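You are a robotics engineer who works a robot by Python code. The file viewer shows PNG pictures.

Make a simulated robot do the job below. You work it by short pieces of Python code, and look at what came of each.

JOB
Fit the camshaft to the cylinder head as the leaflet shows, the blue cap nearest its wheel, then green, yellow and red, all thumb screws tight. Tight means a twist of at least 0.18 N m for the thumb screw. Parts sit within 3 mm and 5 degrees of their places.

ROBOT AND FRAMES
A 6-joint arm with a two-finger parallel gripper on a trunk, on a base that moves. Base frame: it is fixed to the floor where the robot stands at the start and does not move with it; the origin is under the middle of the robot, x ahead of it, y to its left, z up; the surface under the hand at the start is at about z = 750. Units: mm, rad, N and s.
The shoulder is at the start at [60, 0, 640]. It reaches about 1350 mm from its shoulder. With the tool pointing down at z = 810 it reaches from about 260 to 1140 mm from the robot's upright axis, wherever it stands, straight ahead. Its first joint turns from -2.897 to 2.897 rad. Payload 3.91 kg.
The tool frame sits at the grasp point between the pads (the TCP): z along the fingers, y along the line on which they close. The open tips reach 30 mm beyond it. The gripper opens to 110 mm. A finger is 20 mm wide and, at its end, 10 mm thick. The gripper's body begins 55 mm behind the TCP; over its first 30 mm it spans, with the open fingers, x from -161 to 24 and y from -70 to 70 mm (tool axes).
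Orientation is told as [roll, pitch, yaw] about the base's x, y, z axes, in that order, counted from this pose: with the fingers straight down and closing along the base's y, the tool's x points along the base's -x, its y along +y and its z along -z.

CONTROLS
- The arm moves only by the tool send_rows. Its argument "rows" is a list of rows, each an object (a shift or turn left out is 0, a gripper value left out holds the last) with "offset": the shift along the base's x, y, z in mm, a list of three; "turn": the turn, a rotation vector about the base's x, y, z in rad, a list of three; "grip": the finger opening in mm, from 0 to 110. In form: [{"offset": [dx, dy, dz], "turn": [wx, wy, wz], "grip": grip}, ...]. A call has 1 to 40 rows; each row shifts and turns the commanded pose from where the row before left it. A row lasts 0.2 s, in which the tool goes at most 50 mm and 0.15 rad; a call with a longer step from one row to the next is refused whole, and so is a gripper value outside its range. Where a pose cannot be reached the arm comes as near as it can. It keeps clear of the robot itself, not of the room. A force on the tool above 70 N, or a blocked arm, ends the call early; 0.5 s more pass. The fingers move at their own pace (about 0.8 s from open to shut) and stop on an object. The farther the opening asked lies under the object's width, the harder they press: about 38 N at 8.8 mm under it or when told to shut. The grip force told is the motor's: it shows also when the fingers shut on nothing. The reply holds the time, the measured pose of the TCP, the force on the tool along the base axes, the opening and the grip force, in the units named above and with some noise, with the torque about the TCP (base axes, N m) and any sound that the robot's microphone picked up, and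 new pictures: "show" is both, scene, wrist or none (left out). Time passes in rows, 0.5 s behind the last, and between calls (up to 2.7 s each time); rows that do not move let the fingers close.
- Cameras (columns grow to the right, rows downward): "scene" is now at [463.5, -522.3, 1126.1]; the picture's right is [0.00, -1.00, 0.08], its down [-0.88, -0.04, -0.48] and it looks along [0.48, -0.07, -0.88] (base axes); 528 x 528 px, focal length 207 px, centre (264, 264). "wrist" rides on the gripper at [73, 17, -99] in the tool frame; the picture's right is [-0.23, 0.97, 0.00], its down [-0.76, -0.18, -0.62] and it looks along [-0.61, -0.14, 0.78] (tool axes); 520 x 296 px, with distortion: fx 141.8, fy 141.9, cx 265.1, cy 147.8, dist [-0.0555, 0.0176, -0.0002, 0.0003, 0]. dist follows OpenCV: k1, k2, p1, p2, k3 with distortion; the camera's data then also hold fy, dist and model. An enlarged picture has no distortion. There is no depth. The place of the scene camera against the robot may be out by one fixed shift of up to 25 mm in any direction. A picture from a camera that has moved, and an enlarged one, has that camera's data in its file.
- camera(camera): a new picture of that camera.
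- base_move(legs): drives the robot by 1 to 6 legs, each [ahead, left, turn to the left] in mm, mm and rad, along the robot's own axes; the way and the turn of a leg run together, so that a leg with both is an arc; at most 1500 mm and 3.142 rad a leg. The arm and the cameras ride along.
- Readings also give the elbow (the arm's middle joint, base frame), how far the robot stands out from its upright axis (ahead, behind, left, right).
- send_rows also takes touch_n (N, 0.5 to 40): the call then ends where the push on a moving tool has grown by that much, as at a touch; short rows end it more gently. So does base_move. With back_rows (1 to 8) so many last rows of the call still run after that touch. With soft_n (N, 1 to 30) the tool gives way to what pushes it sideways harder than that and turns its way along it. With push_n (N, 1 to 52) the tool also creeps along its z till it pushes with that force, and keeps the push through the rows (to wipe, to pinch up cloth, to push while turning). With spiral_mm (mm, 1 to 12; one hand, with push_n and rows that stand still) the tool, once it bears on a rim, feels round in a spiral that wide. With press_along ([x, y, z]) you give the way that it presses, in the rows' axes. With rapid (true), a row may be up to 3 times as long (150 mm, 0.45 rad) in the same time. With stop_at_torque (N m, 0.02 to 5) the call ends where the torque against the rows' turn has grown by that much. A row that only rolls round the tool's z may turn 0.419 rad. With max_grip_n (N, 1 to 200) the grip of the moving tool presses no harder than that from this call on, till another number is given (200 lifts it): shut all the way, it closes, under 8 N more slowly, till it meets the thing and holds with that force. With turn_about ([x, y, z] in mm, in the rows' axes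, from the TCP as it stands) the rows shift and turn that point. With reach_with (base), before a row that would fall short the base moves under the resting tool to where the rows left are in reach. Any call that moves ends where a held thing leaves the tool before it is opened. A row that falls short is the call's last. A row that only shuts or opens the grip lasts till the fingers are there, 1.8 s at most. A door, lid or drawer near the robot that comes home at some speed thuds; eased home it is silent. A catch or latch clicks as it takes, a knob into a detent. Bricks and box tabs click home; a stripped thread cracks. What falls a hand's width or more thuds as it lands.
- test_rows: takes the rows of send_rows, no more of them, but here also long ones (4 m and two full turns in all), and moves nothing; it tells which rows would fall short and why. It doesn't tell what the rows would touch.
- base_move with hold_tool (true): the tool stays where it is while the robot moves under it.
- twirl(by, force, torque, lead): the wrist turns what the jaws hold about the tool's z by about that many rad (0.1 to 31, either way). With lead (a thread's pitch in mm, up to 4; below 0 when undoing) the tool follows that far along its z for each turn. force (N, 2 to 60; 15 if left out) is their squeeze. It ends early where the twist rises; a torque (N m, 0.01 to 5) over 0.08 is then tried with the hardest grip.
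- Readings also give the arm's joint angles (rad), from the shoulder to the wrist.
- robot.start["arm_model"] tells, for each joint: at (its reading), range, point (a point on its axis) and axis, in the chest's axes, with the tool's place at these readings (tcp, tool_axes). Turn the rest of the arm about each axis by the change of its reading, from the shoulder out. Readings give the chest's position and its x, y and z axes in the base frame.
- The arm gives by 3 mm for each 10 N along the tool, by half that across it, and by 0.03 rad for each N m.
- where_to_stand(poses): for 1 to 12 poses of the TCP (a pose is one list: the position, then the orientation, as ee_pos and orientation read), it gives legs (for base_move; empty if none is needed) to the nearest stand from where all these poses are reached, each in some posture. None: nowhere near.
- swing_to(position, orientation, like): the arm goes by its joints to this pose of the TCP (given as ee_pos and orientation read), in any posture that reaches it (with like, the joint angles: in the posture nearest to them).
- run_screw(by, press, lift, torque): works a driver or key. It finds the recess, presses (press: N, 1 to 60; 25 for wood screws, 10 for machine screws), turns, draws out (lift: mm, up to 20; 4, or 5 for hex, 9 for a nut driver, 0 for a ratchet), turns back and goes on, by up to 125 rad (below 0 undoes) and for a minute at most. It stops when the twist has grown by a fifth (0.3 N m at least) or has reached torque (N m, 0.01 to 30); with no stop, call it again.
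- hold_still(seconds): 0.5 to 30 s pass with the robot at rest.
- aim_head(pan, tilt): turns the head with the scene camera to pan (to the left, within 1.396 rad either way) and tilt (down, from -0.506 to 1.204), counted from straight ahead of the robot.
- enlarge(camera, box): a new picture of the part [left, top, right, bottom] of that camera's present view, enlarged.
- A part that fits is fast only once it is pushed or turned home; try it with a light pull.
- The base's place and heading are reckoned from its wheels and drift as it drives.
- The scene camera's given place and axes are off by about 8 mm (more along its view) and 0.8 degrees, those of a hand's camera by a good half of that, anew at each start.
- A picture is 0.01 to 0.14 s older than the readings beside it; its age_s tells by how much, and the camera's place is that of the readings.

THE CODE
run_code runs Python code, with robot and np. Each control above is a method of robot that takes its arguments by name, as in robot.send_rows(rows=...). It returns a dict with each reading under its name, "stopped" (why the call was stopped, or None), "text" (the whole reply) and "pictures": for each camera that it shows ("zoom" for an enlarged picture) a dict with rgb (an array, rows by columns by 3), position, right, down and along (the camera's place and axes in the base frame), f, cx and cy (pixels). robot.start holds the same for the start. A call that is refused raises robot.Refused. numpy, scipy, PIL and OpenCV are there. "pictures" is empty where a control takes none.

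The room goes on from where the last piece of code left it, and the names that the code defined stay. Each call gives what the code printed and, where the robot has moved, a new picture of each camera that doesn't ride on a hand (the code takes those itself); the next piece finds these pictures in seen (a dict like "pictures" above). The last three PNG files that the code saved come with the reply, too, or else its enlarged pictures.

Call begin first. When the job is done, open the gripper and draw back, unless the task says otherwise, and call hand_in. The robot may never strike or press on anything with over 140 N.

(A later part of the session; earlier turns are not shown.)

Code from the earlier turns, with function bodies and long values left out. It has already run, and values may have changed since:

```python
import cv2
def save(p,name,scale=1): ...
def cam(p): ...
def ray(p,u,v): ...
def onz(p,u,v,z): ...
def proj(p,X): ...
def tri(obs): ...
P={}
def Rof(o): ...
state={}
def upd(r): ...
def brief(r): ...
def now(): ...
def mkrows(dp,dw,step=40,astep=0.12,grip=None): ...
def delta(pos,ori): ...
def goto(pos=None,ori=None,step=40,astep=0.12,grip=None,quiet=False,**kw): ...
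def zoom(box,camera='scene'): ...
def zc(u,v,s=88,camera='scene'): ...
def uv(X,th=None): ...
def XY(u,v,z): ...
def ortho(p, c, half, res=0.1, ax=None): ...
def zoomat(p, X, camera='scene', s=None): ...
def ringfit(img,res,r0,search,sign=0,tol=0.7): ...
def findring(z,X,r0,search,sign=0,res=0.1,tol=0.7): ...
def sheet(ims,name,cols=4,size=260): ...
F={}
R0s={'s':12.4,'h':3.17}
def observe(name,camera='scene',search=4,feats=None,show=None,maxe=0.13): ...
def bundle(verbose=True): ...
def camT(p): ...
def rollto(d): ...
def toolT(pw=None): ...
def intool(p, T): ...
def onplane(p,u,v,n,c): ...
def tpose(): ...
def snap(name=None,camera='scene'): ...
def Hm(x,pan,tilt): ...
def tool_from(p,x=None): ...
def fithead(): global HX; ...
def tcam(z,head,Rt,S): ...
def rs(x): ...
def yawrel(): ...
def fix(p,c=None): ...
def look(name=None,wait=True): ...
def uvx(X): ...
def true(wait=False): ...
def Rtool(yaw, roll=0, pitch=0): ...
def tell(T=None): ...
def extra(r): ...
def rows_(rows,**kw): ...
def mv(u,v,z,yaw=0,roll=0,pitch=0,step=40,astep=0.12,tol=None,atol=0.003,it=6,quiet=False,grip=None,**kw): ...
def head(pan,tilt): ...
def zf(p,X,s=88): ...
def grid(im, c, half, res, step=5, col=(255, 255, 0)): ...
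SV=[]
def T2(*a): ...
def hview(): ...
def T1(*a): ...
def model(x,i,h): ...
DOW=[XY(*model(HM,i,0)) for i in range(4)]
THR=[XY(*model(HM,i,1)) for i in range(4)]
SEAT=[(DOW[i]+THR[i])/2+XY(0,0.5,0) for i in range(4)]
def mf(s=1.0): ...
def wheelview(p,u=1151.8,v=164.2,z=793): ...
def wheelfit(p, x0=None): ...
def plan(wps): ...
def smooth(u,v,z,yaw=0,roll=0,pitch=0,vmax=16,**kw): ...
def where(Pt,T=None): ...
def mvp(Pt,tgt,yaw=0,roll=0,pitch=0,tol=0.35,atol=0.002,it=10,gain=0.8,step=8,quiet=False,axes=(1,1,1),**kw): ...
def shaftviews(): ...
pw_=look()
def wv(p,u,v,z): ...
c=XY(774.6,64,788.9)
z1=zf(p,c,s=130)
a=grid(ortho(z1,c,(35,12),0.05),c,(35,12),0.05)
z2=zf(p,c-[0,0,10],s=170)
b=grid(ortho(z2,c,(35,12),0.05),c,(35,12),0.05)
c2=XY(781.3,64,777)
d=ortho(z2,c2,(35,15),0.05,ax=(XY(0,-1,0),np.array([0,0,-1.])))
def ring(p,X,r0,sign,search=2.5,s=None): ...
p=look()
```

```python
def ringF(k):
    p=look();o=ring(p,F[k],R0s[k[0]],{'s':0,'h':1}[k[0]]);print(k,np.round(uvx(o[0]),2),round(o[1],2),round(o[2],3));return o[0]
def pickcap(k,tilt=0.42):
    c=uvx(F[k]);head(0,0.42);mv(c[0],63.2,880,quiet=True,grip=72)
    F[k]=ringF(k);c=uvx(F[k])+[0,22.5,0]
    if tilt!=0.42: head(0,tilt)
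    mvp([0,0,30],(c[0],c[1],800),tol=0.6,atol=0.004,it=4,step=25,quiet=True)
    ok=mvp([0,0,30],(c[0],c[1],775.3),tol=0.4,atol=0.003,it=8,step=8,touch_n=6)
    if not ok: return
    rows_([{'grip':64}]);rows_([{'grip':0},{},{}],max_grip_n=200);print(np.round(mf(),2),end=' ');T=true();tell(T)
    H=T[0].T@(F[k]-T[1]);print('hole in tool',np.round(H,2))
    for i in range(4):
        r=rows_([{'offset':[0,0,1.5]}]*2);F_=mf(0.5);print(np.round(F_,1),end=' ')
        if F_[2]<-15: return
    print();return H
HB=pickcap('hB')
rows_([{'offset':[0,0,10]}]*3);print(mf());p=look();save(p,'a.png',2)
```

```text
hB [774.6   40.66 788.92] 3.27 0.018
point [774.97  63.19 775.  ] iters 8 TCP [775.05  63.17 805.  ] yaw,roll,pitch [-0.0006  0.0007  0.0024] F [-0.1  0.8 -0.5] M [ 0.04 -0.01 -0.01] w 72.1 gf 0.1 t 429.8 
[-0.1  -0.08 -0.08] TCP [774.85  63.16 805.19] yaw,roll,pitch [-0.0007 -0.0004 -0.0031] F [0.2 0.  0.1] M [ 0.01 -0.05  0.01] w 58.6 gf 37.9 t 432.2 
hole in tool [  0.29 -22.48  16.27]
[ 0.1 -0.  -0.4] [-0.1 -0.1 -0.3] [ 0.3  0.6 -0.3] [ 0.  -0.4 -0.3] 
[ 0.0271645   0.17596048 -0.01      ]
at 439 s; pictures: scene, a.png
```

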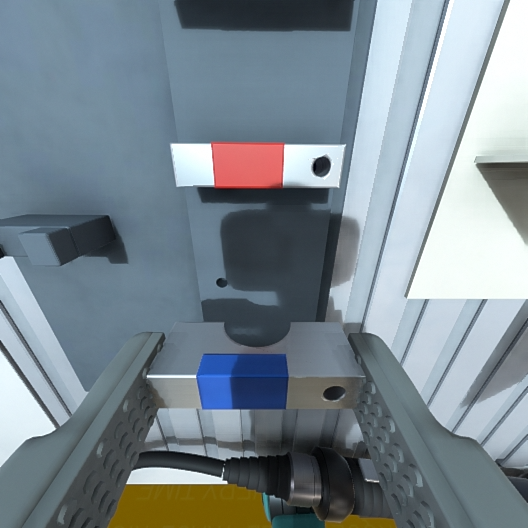

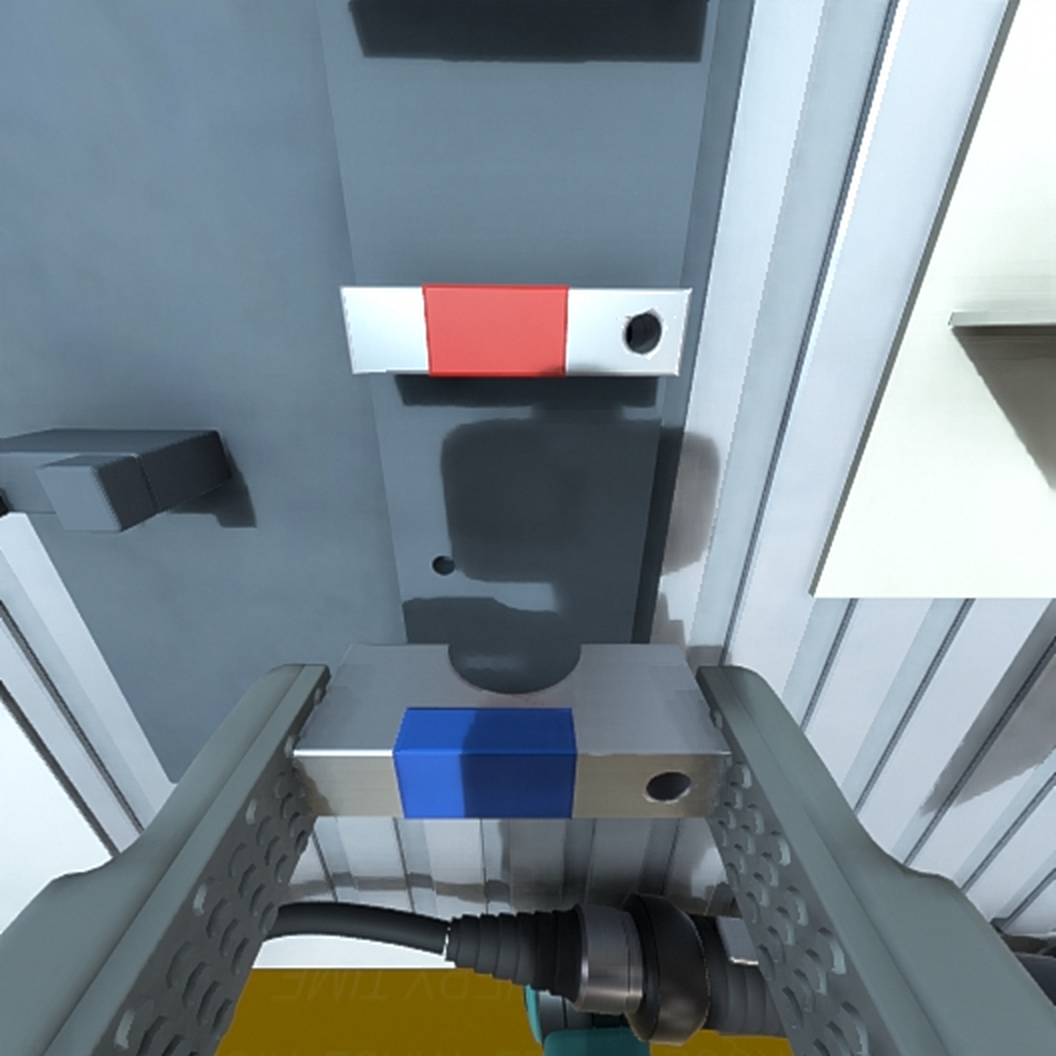

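```python
def capcheck(H,name=None):
    p=look();T=tool_from(p);X=T[1]+T[0]@H
    Y,rr,e,vis=ring(p,X,3.25,1,search=1.5);Hn=T[0].T@(Y-T[1]);print('hole in tool',np.round(Hn,2),'was',np.round(H,2),round(rr,2),round(e,3))
    if name:
        c=X+T[0]@[0,22.4,0];z=zf(p,c,s=260);ax=(-T[0][:,1],T[0][:,0])
        a=ortho(z,c,(34,10),0.05,ax=ax);b=ortho(z,c+T[0]@[-7,0,14],(34,18),0.05,ax=(-T[0][:,1],T[0][:,2]))
        for y in(60,340):cv2.line(a,(0,y),(1360,y),(255,0,0))
        cv2.line(b,(0,80+450),(1360,80+450),(255,0,0));cv2.line(b,(680,0),(680,720),(255,0,0))
        save(np.vstack([a,b]),name)
    return Hn
Hn=capcheck(HB,'a.png')
def tohead(i,z=985,back=0):
    u=uvx(SEAT[i])[0];R,t=true();c=uvx(t)
    mv(min(c[0],900),65,1100,step=30,quiet=True);mv(min(u,930),-394.4,1100,step=35,quiet=True);mv(u-back,-394.4,z,step=25,quiet=True)
tohead(3);p=look();save(p,'b.png',2)
def holes(i,p=None,name=None):
    p=p or look();out=[];ims=[]
    for X in (DOW[i],THR[i]):
        Y,rr,e,vis=ring(p,X,2.6,0,search=1.2);print('  hole',np.round(uvx(Y)-uvx(X),2),round(rr,2),round(e,3));out.append(Y);ims.append(vis)
    if name: sheet(ims,name,2,400)
    return out
holes(3,p,'c.png');
```

```text
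hole in tool [  0.61 -22.84  16.27] was [  0.29 -22.48  16.27] 3.29 0.017
  hole [-0.02  0.39  0.  ] 2.84 0.095
  hole [0.36 0.19 0.  ] 2.45 0.051
at 449 s; pictures: scene, a.png, b.png, c.png
```

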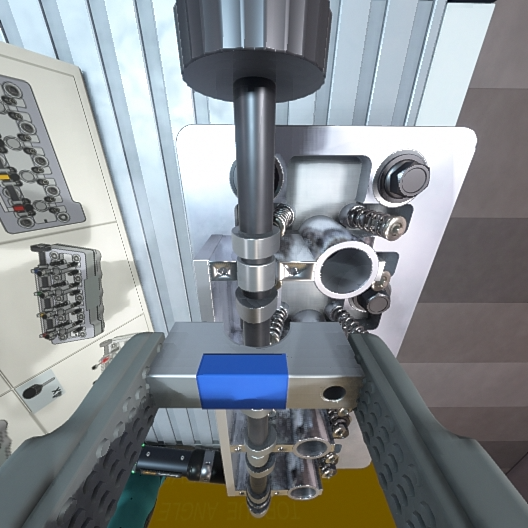

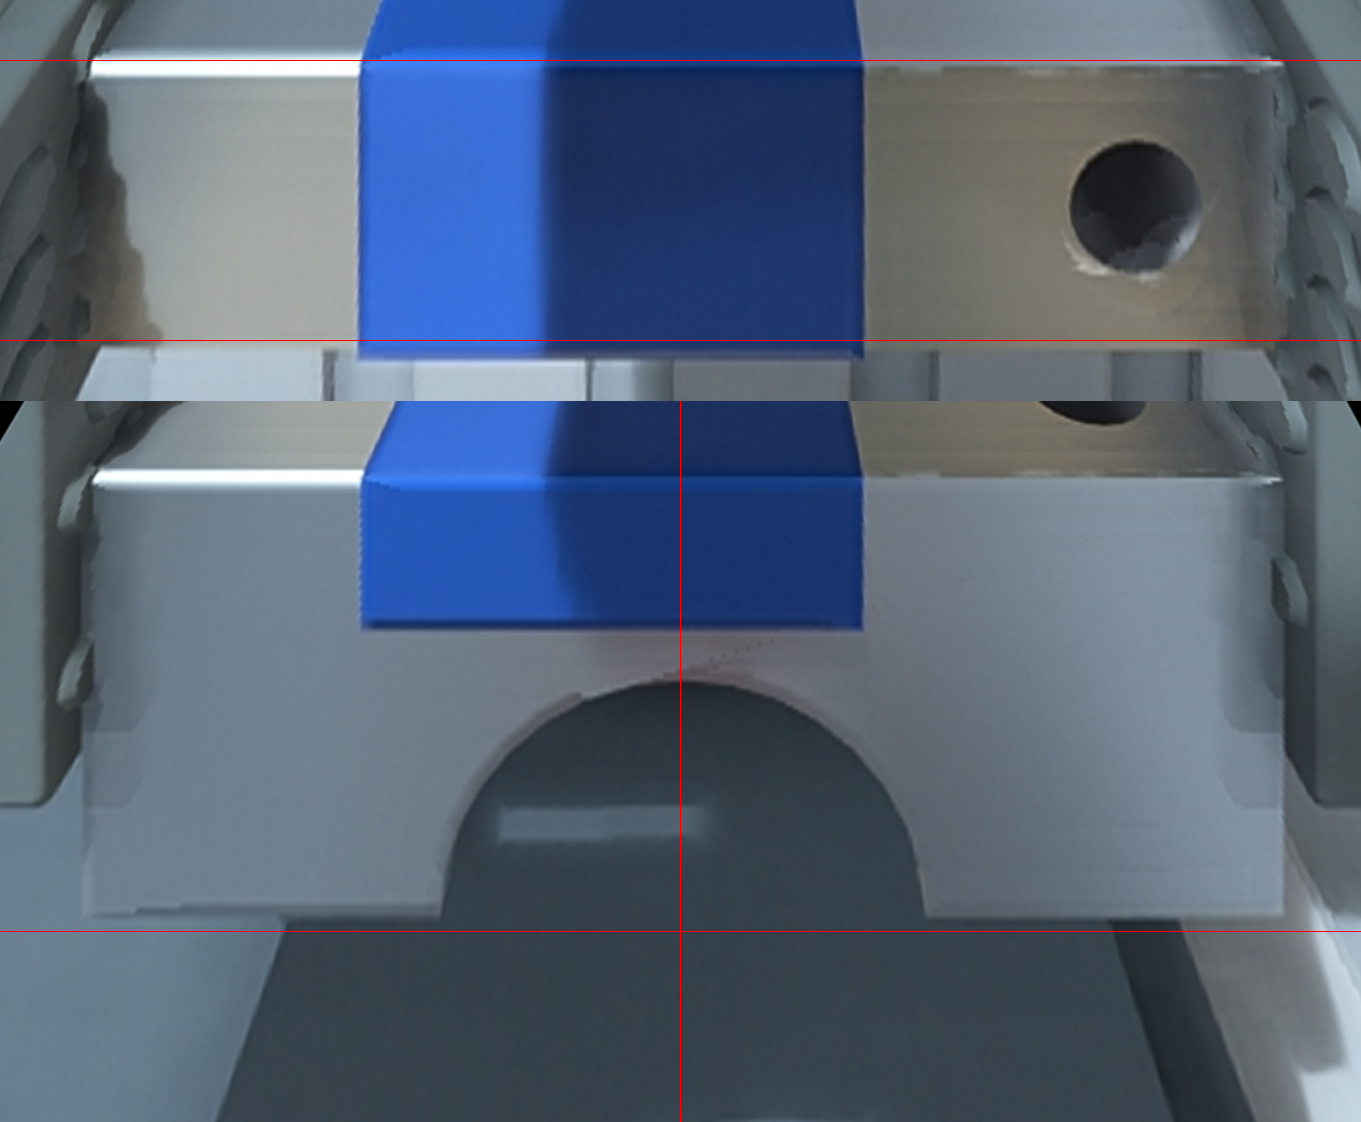

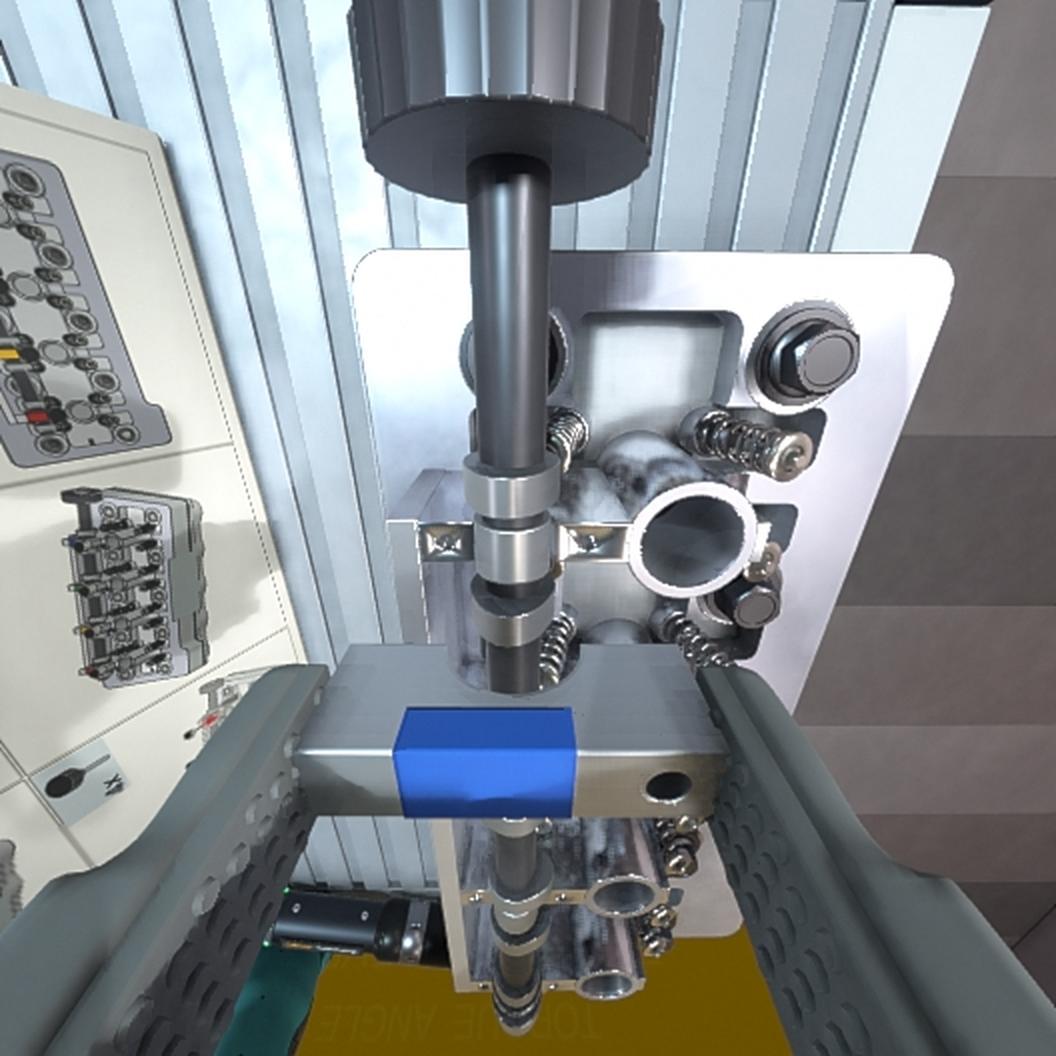

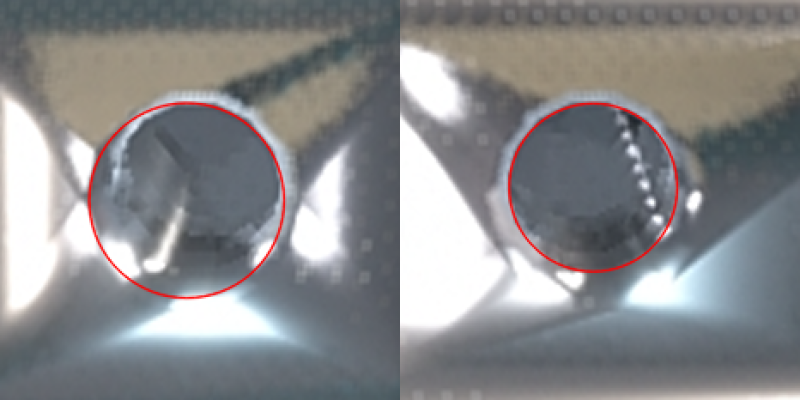

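```python
def descend(Pt,tgt,zstop,fz=3.0,fl=4.0,n=30,big=1.5,verbose=True,roll=None):
    for i in range(n):
        R,t=true();g=uvx(t+R@Pt);e=np.array(tgt,float)-g[:2]
        d=np.r_[np.clip(e*0.5,-0.4,0.4),-(big if g[2]>zstop+2.5 else 0.8)]
        rows_([{'offset':XY(*d).tolist()}]);F_=mf(0.5);g=where(Pt)
        if verbose:print(np.round(g,2),np.round(F_,1),end=' | ' if i%2==0 else '\n')
        if F_[2]>fz or np.hypot(*F_[:2])>fl or g[2]<zstop-1.5: break
    print();return g,F_
def placecap(i,H,Hn,dv=0.15,du=0.0):
    h=(H+Hn*2)/3;CB=h+[0,22.45,22.2];s=uvx(SEAT[i])+[du,dv,0]
    mvp(CB,(s[0],s[1],925),tol=0.8,atol=0.004,it=4,step=15,quiet=True)
    mvp(CB,(s[0],s[1],905),tol=0.3,atol=0.003,it=10,step=5,touch_n=5)
    g,F_=descend(CB,s[:2],s[2]);tell();return CB,g,F_
CB,g,F_=placecap(3,HB,Hn)
p=look();save(p,'a.png',2)
```

```text
point [1033.77 -394.58  904.64] iters 10 TCP [1034.17 -394.37  943.12] yaw,roll,pitch [-0.0005  0.0015 -0.0026] F [ 0.6  0.6 -0.3] M [-0.    0.01 -0.02] w 58.6 gf 37.7 t 458.6 
[1033.77 -393.55  902.63] [-0.1  0.1 -0. ] | [1033.73 -394.5   901.73] [0.  0.3 0. ]
[1033.82 -394.45  900.83] [ 0.2  0.2 -0.5] | [1032.79 -394.45  899.02] [ 0.3 -0.1 -0.4]
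[1032.9  -394.4   897.09] [ 0.1  0.  -0.9] | [1033.01 -394.28  895.95] [ 0.3  0.3 -0.2]
[1033.1  -394.24  895.05] [ 0.   0.  -0.4] | [1033.59 -394.08  893.44] [ 0.1  0.2 -0.4]
[1033.53 -393.99  893.45] [ 0.1  0.1 -0.4] | [1033.51 -393.99  892.42] [ 0.  -0.2  1.7]
[1033.57 -394.06  892.5 ] [-0.7  2.3  4.1] | 
TCP [1034.28 -393.84  930.97] yaw,roll,pitch [-0.0001  0.0014  0.0055] F [-0.8  2.   4.8] M [-0.03 -0.04  0.  ] w 58.6 gf 37.7 t 469.6
at 470 s; pictures: scene, a.png
```

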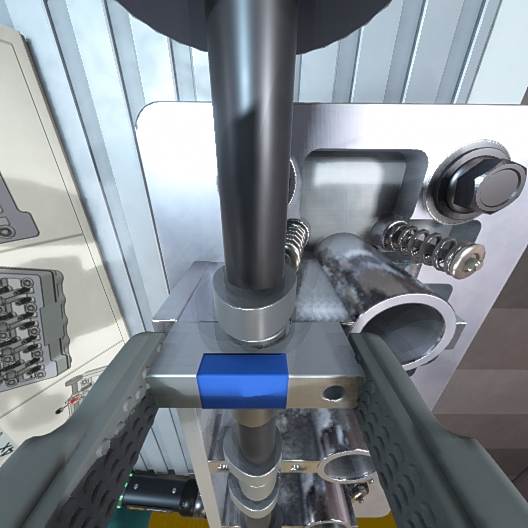

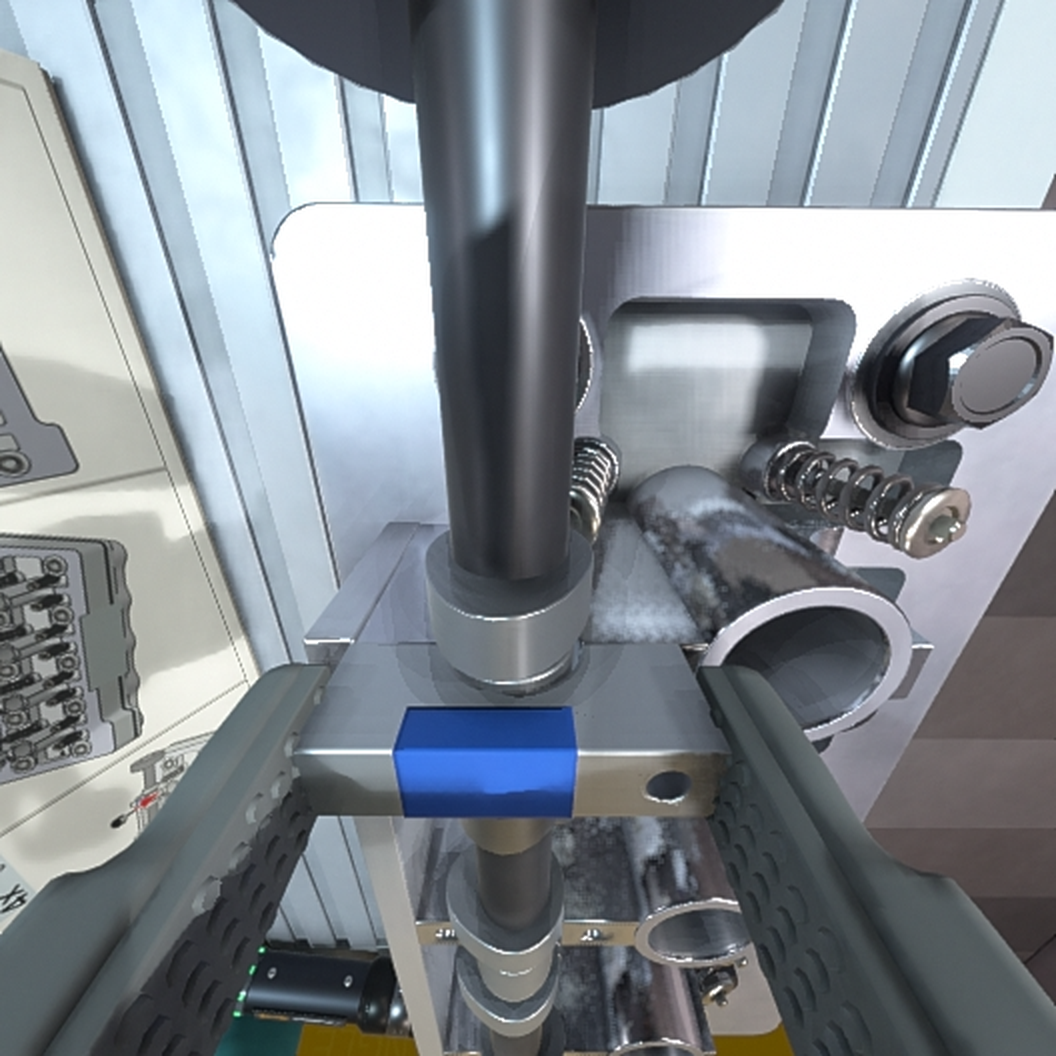

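```python
def release(w1,w2,up=40):
    rows_([{'grip':w1}]);rows_([{'grip':w2}]);rows_([{'offset':[0,0,up/4]}]*4)
CAPH={}
def inspectcap(i,name='a.png'):
    X=THR[i]+[0,0,22.2];c=uvx(X);head(0,0);mv(c[0]-109,c[1]+1.3,985,quiet=True,step=25);p=look()
    o=ring(p,X,3.25,1,search=1.8);print('cap hole - thread',np.round(uvx(o[0])-c,2),round(o[1],2),round(o[2],3),'cam',uv(fix(p)['position']));CAPH[i]=o[0]
    cc=SEAT[i]+[0,0,22.2];z=zf(p,cc,s=190);a=grid(ortho(z,cc,(36,16),0.06),cc,(36,16),0.06)
    b=cv2.resize(o[3],(a.shape[0],a.shape[0]));save(np.hstack([a,b]),name)
release(63,70);inspectcap(3)
```

```text
cap hole - thread [0.47 0.43 0.  ] 3.29 0.024 cam [1034.6 -419.7 1004.5]
at 476 s; pictures: scene, a.png
```

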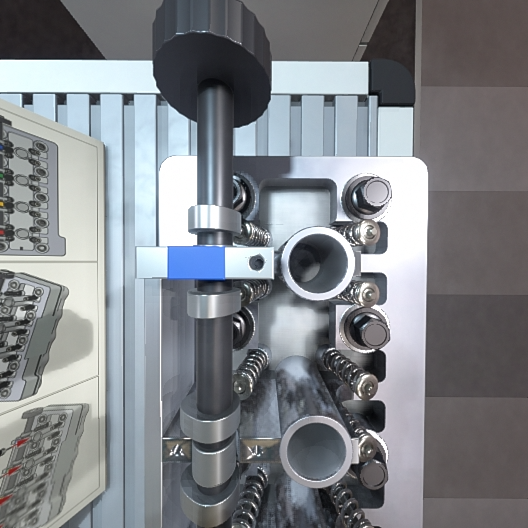

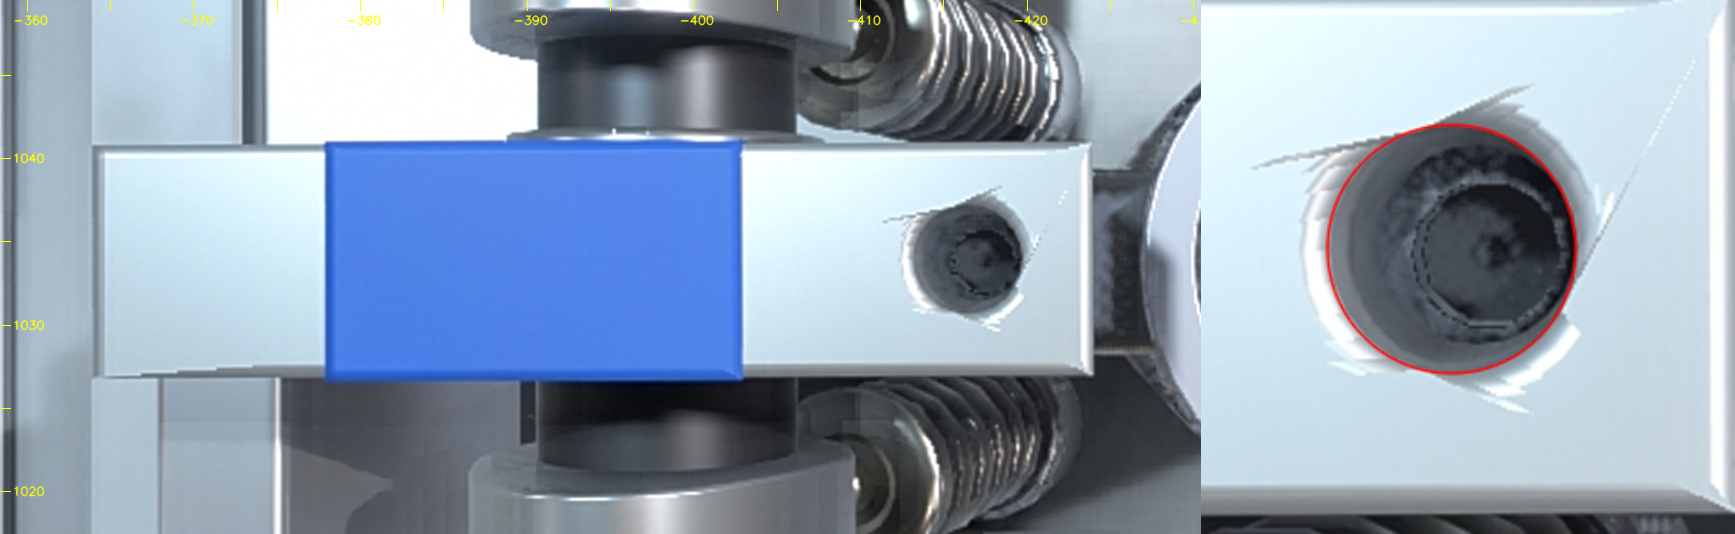

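```python
def totray(u,v=63.2):
    R,t=true();c=uvx(t);mv(min(c[0],900),c[1],1100,quiet=True);mv(min(u,900),v,1100,quiet=True)
totray(894.6)
HG=pickcap('hG',tilt=-0.5)
rows_([{'offset':[0,0,15]}]*4);head(0,0.42);Hn=capcheck(HG,'b.png')
tohead(2);holes(2);
```

```text
hG [894.56  40.59 788.79] 3.26 0.018
point [893.85  64.01 775.48] iters 8 TCP [893.89  63.99 805.48] yaw,roll,pitch [0.0007 0.0009 0.0013] F [-0.2 -0.   0.3] M [ 0.05 -0.02 -0.01] w 71.7 gf 0.0 t 494.2 
[0.28 0.27 1.38] TCP [893.79  63.43 805.5 ] yaw,roll,pitch [ 0.0009  0.0002 -0.0046] F [0.2 0.7 1.9] M [0.02 0.01 0.  ] w 58.7 gf 37.5 t 497.0 
hole in tool [ -0.68 -22.84  16.71]
[ 0.4 -0.1 -0.5] [-0.1 -0.1 -0.4] [-0.2  0.1 -0.1] [ 0.1 -0.1 -0.6] 
hole in tool [ -0.22 -22.69  16.7 ] was [ -0.68 -22.84  16.71] 3.23 0.021
  hole [-0.08  0.36  0.  ] 2.84 0.091
  hole [0.32 0.2  0.  ] 2.43 0.042
at 513 s; pictures: scene, b.png
```

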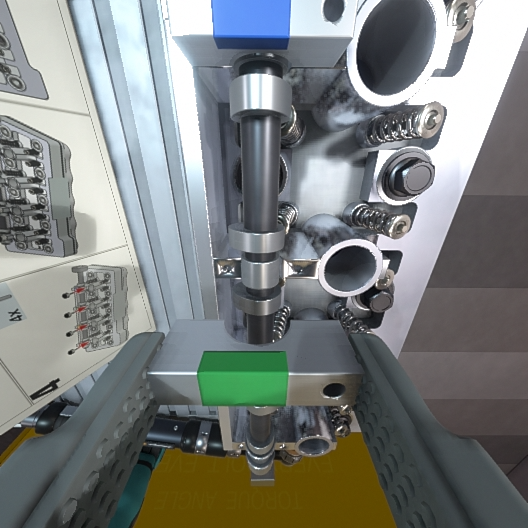

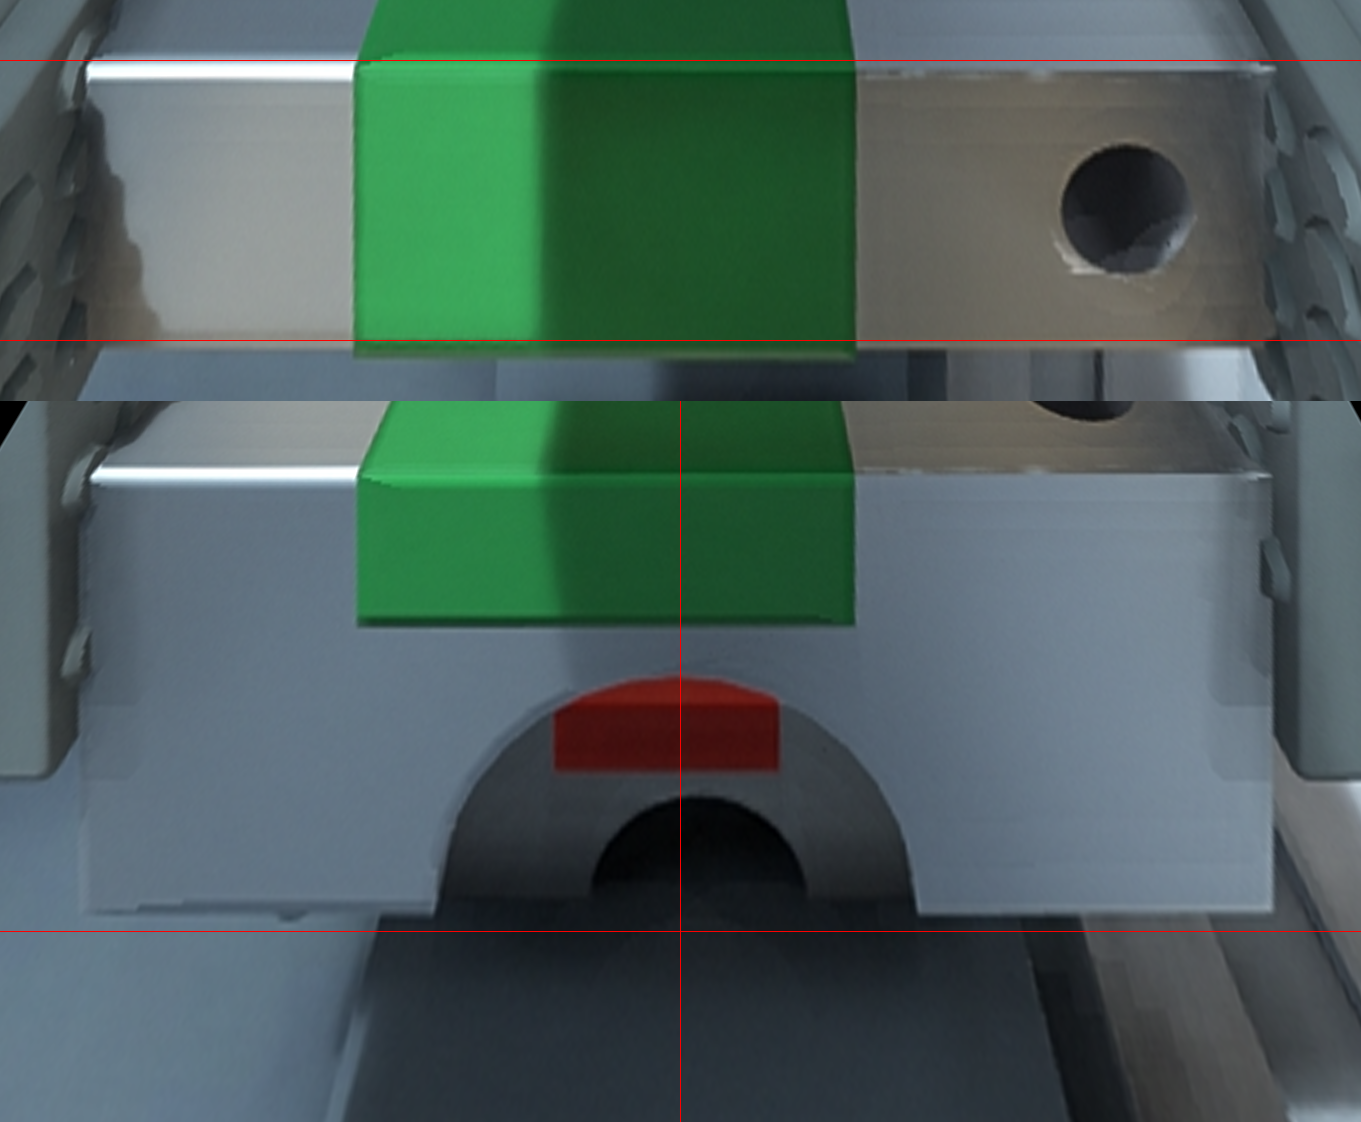

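```python
def placecap(i,H,Hn,dv=0.0,du=0.0):
    h=np.array([H[0]-0.05,(H[1]+Hn[1])/2,H[2]]);CB=h+[0,22.45,22.2];s=uvx(SEAT[i])+[du,dv,0]
    mvp(CB,(s[0],s[1],925),tol=0.8,atol=0.004,it=4,step=15,quiet=True)
    mvp(CB,(s[0],s[1],905),tol=0.35,atol=0.003,it=10,step=5,touch_n=5)
    g,F_=descend(CB,s[:2],s[2],fz=2.0);tell();return CB,g,F_
CB,g,F_=placecap(2,HG,Hn)
if g[2]<893.1:
    release(63,70);inspectcap(2)
```

```text
point [ 930.57 -394.29  903.91] iters 10 TCP [ 929.65 -393.98  942.81] yaw,roll,pitch [-0.0081  0.0002 -0.005 ] F [-0.4  0.3 -1. ] M [0.04 0.   0.04] w 58.7 gf 37.7 t 522.1 
[ 930.44 -394.26  903.19] [-0.2 -0.2 -0.1] | [ 931.42 -394.17  901.39] [ 0.2  0.3 -0. ]
[ 931.42 -394.17  899.59] [ 0.3  0.1 -0.5] | [ 931.33 -394.79  898.08] [ 0.1  0.2 -0.4]
[ 931.32 -394.81  897.29] [-0.3  0.  -0.2] | [ 931.2  -394.    895.58] [-0.1 -0.6  0.2]
[ 931.2  -393.99  893.78] [-0.3 -0.4 -0.7] | [ 931.25 -394.23  893.19] [ 0.1  1.8 -0.1]
[ 931.15 -394.84  892.69] [-0.3  1.3 -0.1] | [ 931.11 -394.8   892.67] [0.5 0.6 1.5]
[ 931.12 -394.81  892.66] [ 1.  -0.5  4.2] | 
TCP [ 930.17 -394.49  931.56] yaw,roll,pitch [-0.008   0.0002 -0.0058] F [ 0.5 -0.6  3.5] M [0.02 0.   0.02] w 58.7 gf 38.1 t 532.7 
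cap hole - thread [-0.35  0.07  0.  ] 3.11 0.066 cam [ 931.4 -415.2 1005.1]
at 539 s; pictures: scene, a.png
```

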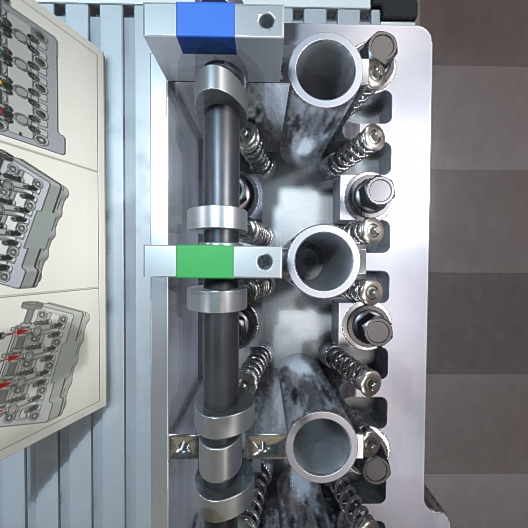

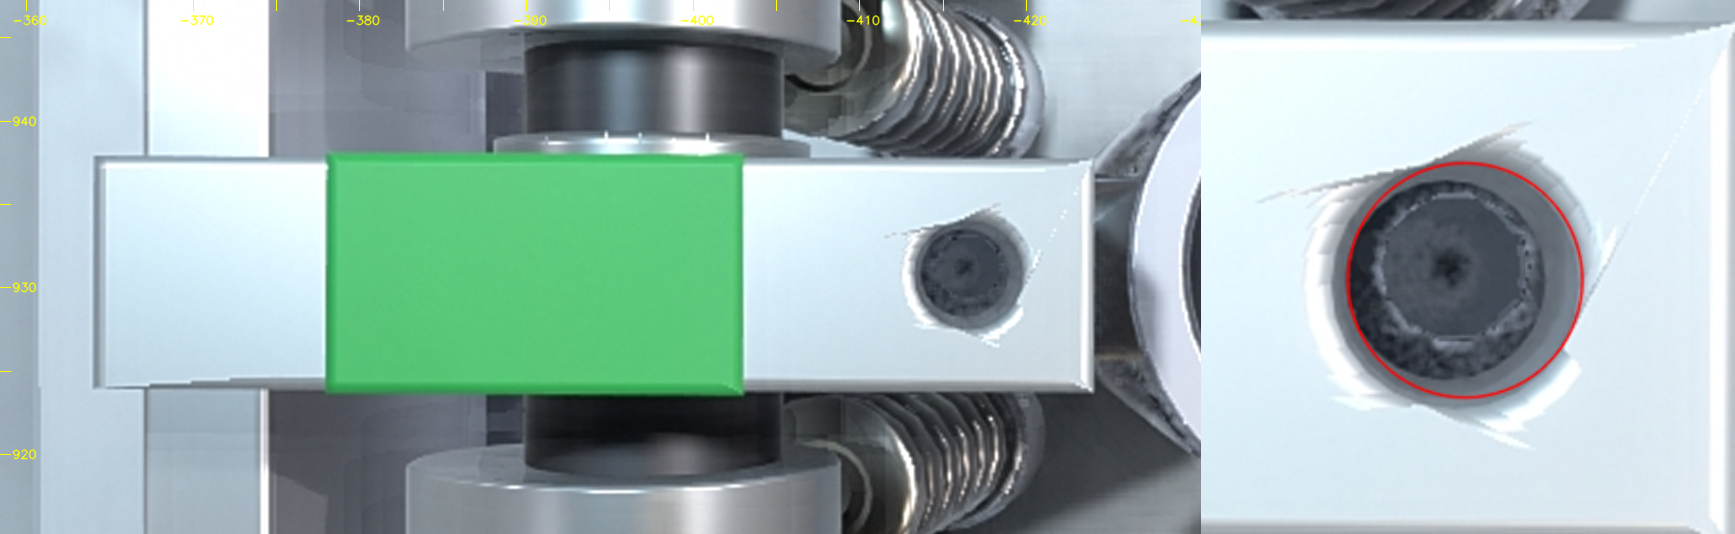

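```python
totray(714.6)
HY=pickcap('hY')
rows_([{'offset':[0,0,15]}]*4);Hn=capcheck(HY)
tohead(1);holes(1)
CB,g,F_=placecap(1,HY,Hn)
if g[2]<893.1:
    release(63,70);inspectcap(1)
```

```text
hY [714.56  40.73 788.93] 3.26 0.02
point [714.39  63.31 775.46] iters 7 TCP [714.34  63.3  805.46] yaw,roll,pitch [ 0.0013  0.0005 -0.0018] F [-0.8  0.1 -0.4] M [0.01 0.   0.02] w 71.8 gf 0.1 t 554.7 
[-0.06 -0.23  0.41] TCP [714.45  63.47 805.12] yaw,roll,pitch [ 0.0015 -0.0001  0.0011] F [-0.5  0.1  0.5] M [-0.02 -0.05 -0.01] w 59.0 gf 38.0 t 557.4 
hole in tool [ -0.09 -22.73  16.2 ]
[-0.   0.1 -0.5] [-0.1  0.2 -0.2] [-0.4 -0.3 -0.4] [ 0.1 -0.1 -0.2] 
hole in tool [ -0.52 -22.66  16.2 ] was [ -0.09 -22.73  16.2 ] 3.26 0.018
  hole [-0.02  0.35  0.  ] 2.81 0.091
  hole [0.36 0.17 0.  ] 2.43 0.045
point [ 829.43 -395.06  905.28] iters 10 TCP [ 829.44 -394.68  943.68] yaw,roll,pitch [-0.0001 -0.0035  0.0038] F [-0.1 -0.9 -0.4] M [ 0.02  0.02 -0.02] w 59.0 gf 37.5 t 580.9 
[ 829.21 -393.84  903.86] [ 0.3  0.  -0.4] | [ 829.07 -393.81  902.16] [ 0.3  0.1 -0.6]
[ 829.07 -393.8   901.46] [ 0.   0.1 -0.7] | [ 828.94 -394.8   899.76] [-0.2 -0.  -0.4]
[ 828.86 -394.73  897.72] [-1.6 -0.4  0.8] | [ 829.02 -394.59  895.91] [-4.   0.   0.8]

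TCP [ 829.04 -394.24  934.31] yaw,roll,pitch [ 0.0046 -0.0027  0.0044] F [-4.1 -0.3  0. ] M [0.03 0.2  0.09] w 59.0 gf 37.7 t 587.2
at 587 s; pictures: scene, 1353_zoom.png, 1363_zoom.png, 1364_zoom.png
```

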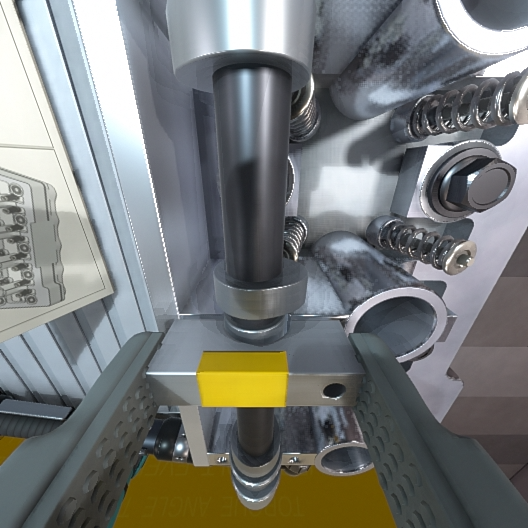

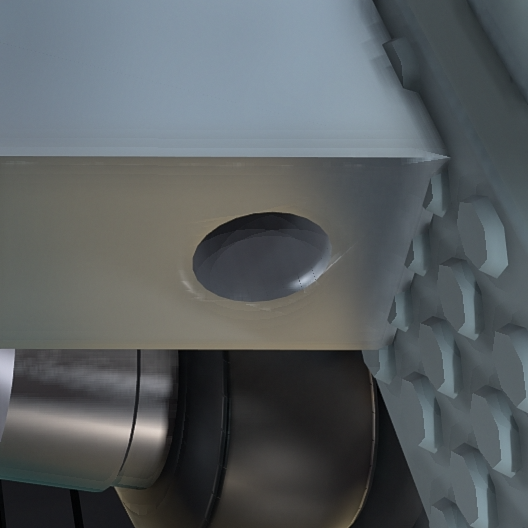

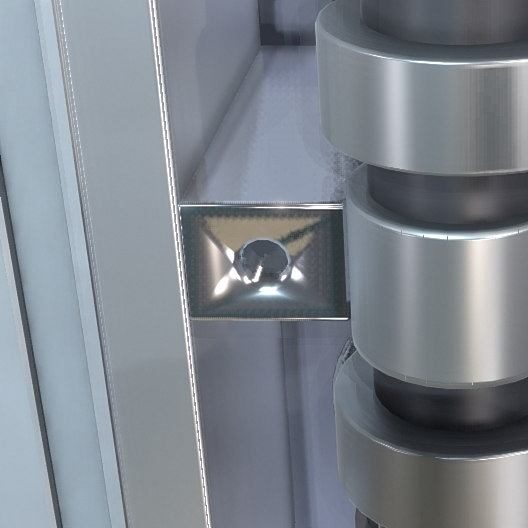

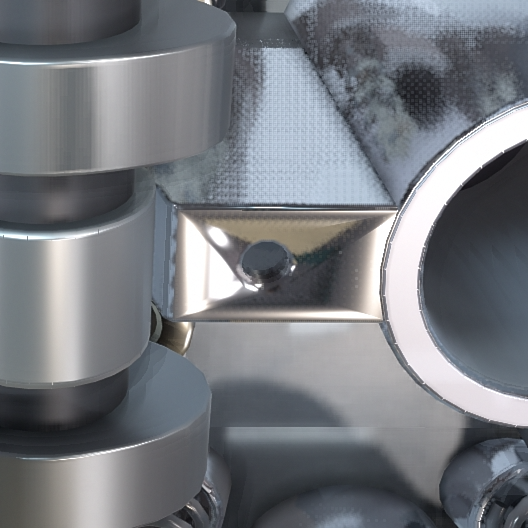

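```python
def descend(Pt,tgt,zstop,fz=3.0,fl=8.0,n=30,big=1.5,verbose=True):
    tgt=np.array(tgt,float);F_=mf(0.5)
    for i in range(n):
        R,t=true();g=uvx(t+R@Pt);e=tgt-g[:2]
        d=np.r_[np.clip(e*0.5,-0.4,0.4),-(big if g[2]>zstop+2.5 else 0.8)]
        for a in (0,1):
            if abs(F_[a])>1.0: d[a]=np.clip(0.15*F_[a],-0.6,0.6);tgt[a]=g[a]+0.15*np.sign(F_[a])
        rows_([{'offset':XY(*d).tolist()}]);F_=mf(0.5);g=where(Pt)
        if verbose:print(np.round(g,2),np.round(F_,1),end=' | ' if i%2==0 else '\n')
        if F_[2]>fz or np.hypot(*F_[:2])>fl or g[2]<zstop-1.5: break
    print();return g,F_
g,F_=descend(CB,(828.65,-394.46),892.6,fz=2.5);tell()
if g[2]<893.1:
    release(63,70);inspectcap(1)
```

```text
[ 828.82 -394.31  894.24] [-0.5  0.4 -0.2] | [ 828.69 -394.27  893.53] [ 0.2  0.5 -0.2]
[ 828.59 -394.84  892.93] [0.2 1.8 0.5] | [ 828.56 -394.73  892.69] [0.7 0.3 1.1]
[ 828.44 -394.67  892.68] [ 0.6 -0.7  4.6] | 
TCP [ 828.24 -394.41  931.08] yaw,roll,pitch [ 0.0016 -0.0003 -0.0014] F [ 0.3 -0.2  3.9] M [0.12 0.01 0.01] w 59.0 gf 37.6 t 592.5 
cap hole - thread [0.12 0.65 0.  ] 3.19 0.077 cam [ 828.2 -417.3 1006. ]
at 599 s; pictures: scene, a.png
```

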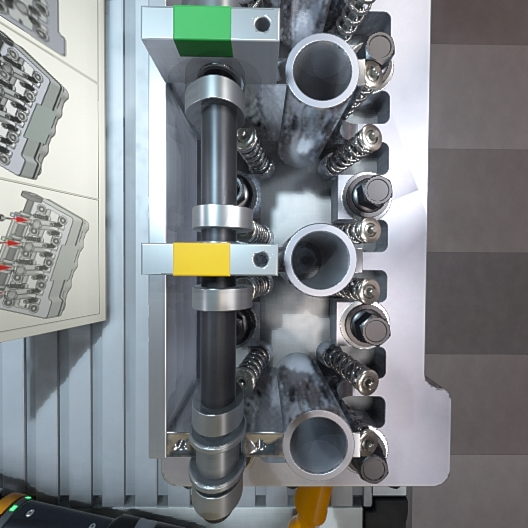

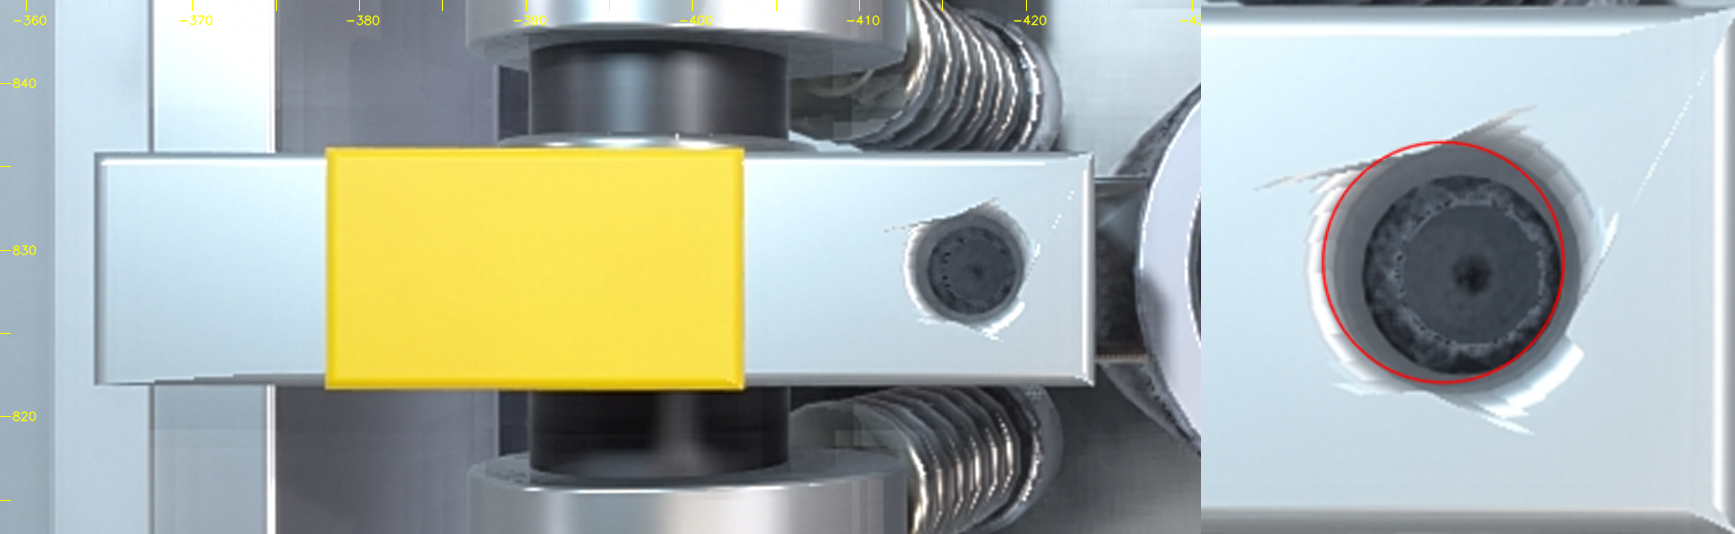

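```python
def placecap(i,H,Hn,dv=0.0,du=0.0):
    h=np.array([(H[0]+Hn[0])/2,(H[1]+Hn[1])/2,H[2]]);CB=h+[0,22.45,22.2];s=uvx(SEAT[i])+[du,dv,0]
    mvp(CB,(s[0],s[1],925),tol=0.8,atol=0.004,it=4,step=15,quiet=True)
    mvp(CB,(s[0],s[1],910),tol=0.35,atol=0.003,it=10,step=5,touch_n=5)
    g,F_=descend(CB,s[:2],s[2],fz=2.5);tell();return CB,g,F_
totray(834.6)
HR=pickcap('hR')
rows_([{'offset':[0,0,15]}]*4);Hn=capcheck(HR)
tohead(0);holes(0)
CB,g,F_=placecap(0,HR,Hn,du=0.25)
if g[2]<893.1:
    release(63,70);inspectcap(0)
else: save(look(),'a.png',2)
```

```text
hR [834.57  40.61 788.81] 3.27 0.019
point [834.93  62.73 775.16] iters 8 TCP [834.77  62.69 805.16] yaw,roll,pitch [-0.0067  0.0013 -0.0054] F [ 0.5 -0.1 -0.8] M [0.03 0.01 0.01] w 72.1 gf 0.0 t 615.2 
[-0.07  0.16 -0.39] TCP [835.3   62.55 805.01] yaw,roll,pitch [-0.007   0.0003 -0.0028] F [-0.1 -0.4  0.7] M [ 0.03 -0.02 -0.01] w 58.8 gf 37.9 t 617.8 
hole in tool [  0.62 -21.95  16.19]
[-0.1  0.2  0. ] [-0.1  0.1 -0.7] [-0.2 -0.1 -0.5] [ 0.1  0.  -0.7] 
hole in tool [  0.47 -22.81  16.19] was [  0.62 -21.95  16.19] 3.29 0.02
  hole [-0.19  0.27  0.  ] 2.82 0.085
  hole [ 0.18 -0.02  0.  ] 2.49 0.04
point [ 727.23 -394.51  910.02] iters 1 TCP [ 727.81 -394.65  948.41] yaw,roll,pitch [0.0025 0.0018 0.0009] F [-0.5 -0.1 -0.8] M [-0.03 -0.02  0.01] w 58.8 gf 37.4 t 635.6 
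[ 727.07 -394.39  908.99] [-0.3  0.1 -0.1] | [ 727.06 -394.39  907.39] [ 0.   0.3 -0.4]
[ 726.84 -395.21  906.09] [ 0.4  0.1 -0.5] | [ 726.79 -395.12  904.49] [-0.2  0.1 -0.1]
[ 727.68 -394.05  903.29] [-0.  -0.2 -0.2] | [ 726.6  -393.97  901.69] [-0.5 -0.1 -0.3]
[ 726.46 -393.93  899.99] [ 0.3 -0.3 -0.4] | [ 726.42 -394.87  899.39] [-0.3 -0.3 -0.6]
[ 726.88 -394.65  898.64] [-1.8  0.3  2.4] | [ 726.61 -394.54  895.76] [-1.3  0.  -0.8]
[ 726.65 -394.19  894.3 ] [0.5 1.1 0.1] | [ 726.41 -394.01  892.61] [ 0.4  1.4 -0.2]
[ 726.35 -393.91  892.46] [-0.   0.2  0.4] | [ 726.43 -393.98  892.42] [0.1 3.2 3.9]

TCP [ 726.94 -394.12  930.81] yaw,roll,pitch [ 0.0027  0.0017 -0.0009] F [0.7 2.1 4.5] M [ 0.02 -0.01  0.01] w 58.8 gf 38.2 t 650.4 
cap hole - thread [0.16 0.25 0.  ] 3.31 0.083 cam [ 724.2 -417.8 1005.1]
at 657 s; pictures: scene, a.png
```

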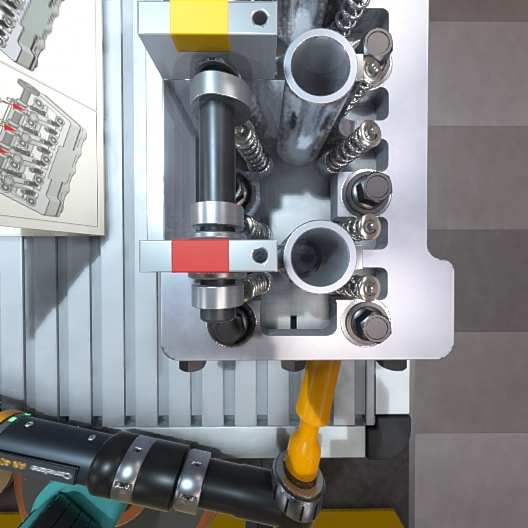

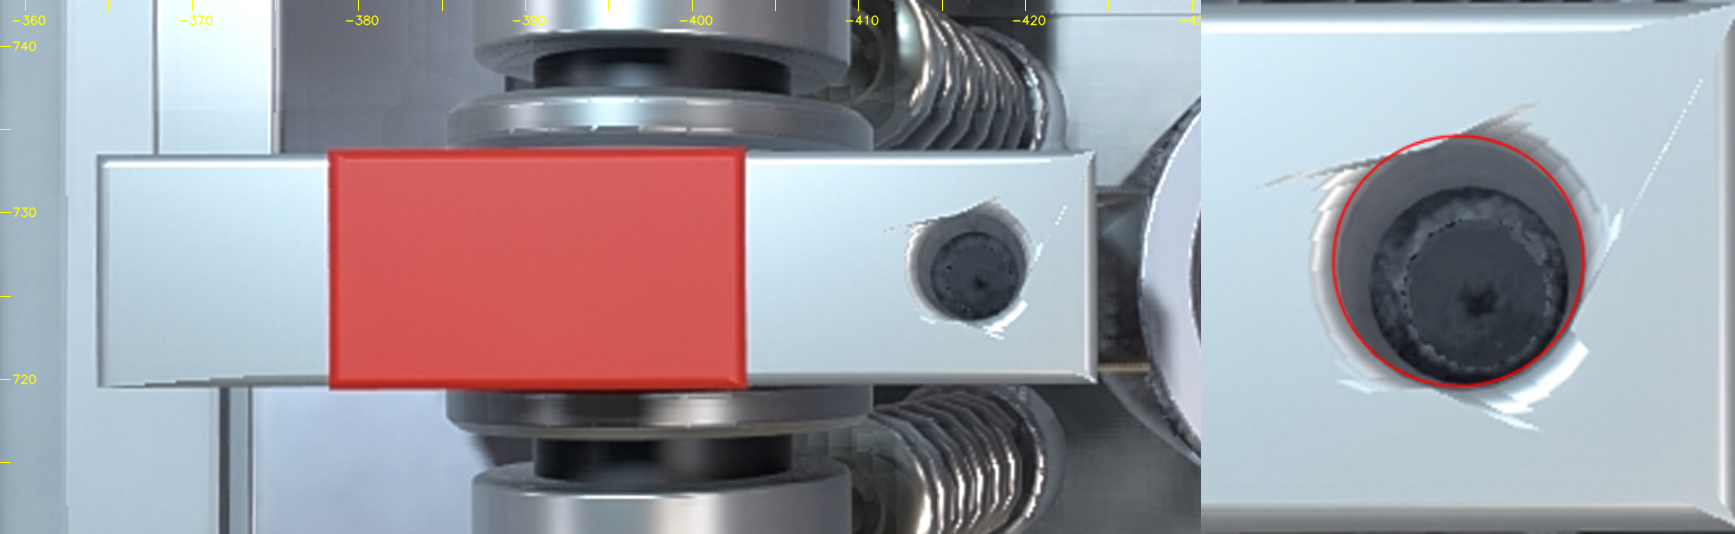

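```python
totray(900);head(0,0.42);mv(984.7,63,900,quiet=True,grip=40);F['s1']=ringF('s1')
head(0,-0.5);mv(740,63,850,quiet=True);p=look();c=F['s1']-[0,0,10];z=zf(p,c,s=100)
im=ortho(z,c,(20,16),0.04,ax=(XY(0,-1,0),np.array([0,0,-1.])));save(np.clip(im*1.8,0,255).astype(np.uint8),'a.png');print(uv(z['position']))
print(robot.test_rows(rows=plan([(900,63,900,0,0,0),(1164.6,63,900,0,0,0),(1164.6,63,828,0,0,0)]))['text'])
```

```text
s1 [984.86  62.99 808.05] 12.64 0.161
[903.8  61.9 892.6]
every row is in reach
at 669 s; pictures: scene, a.png
```

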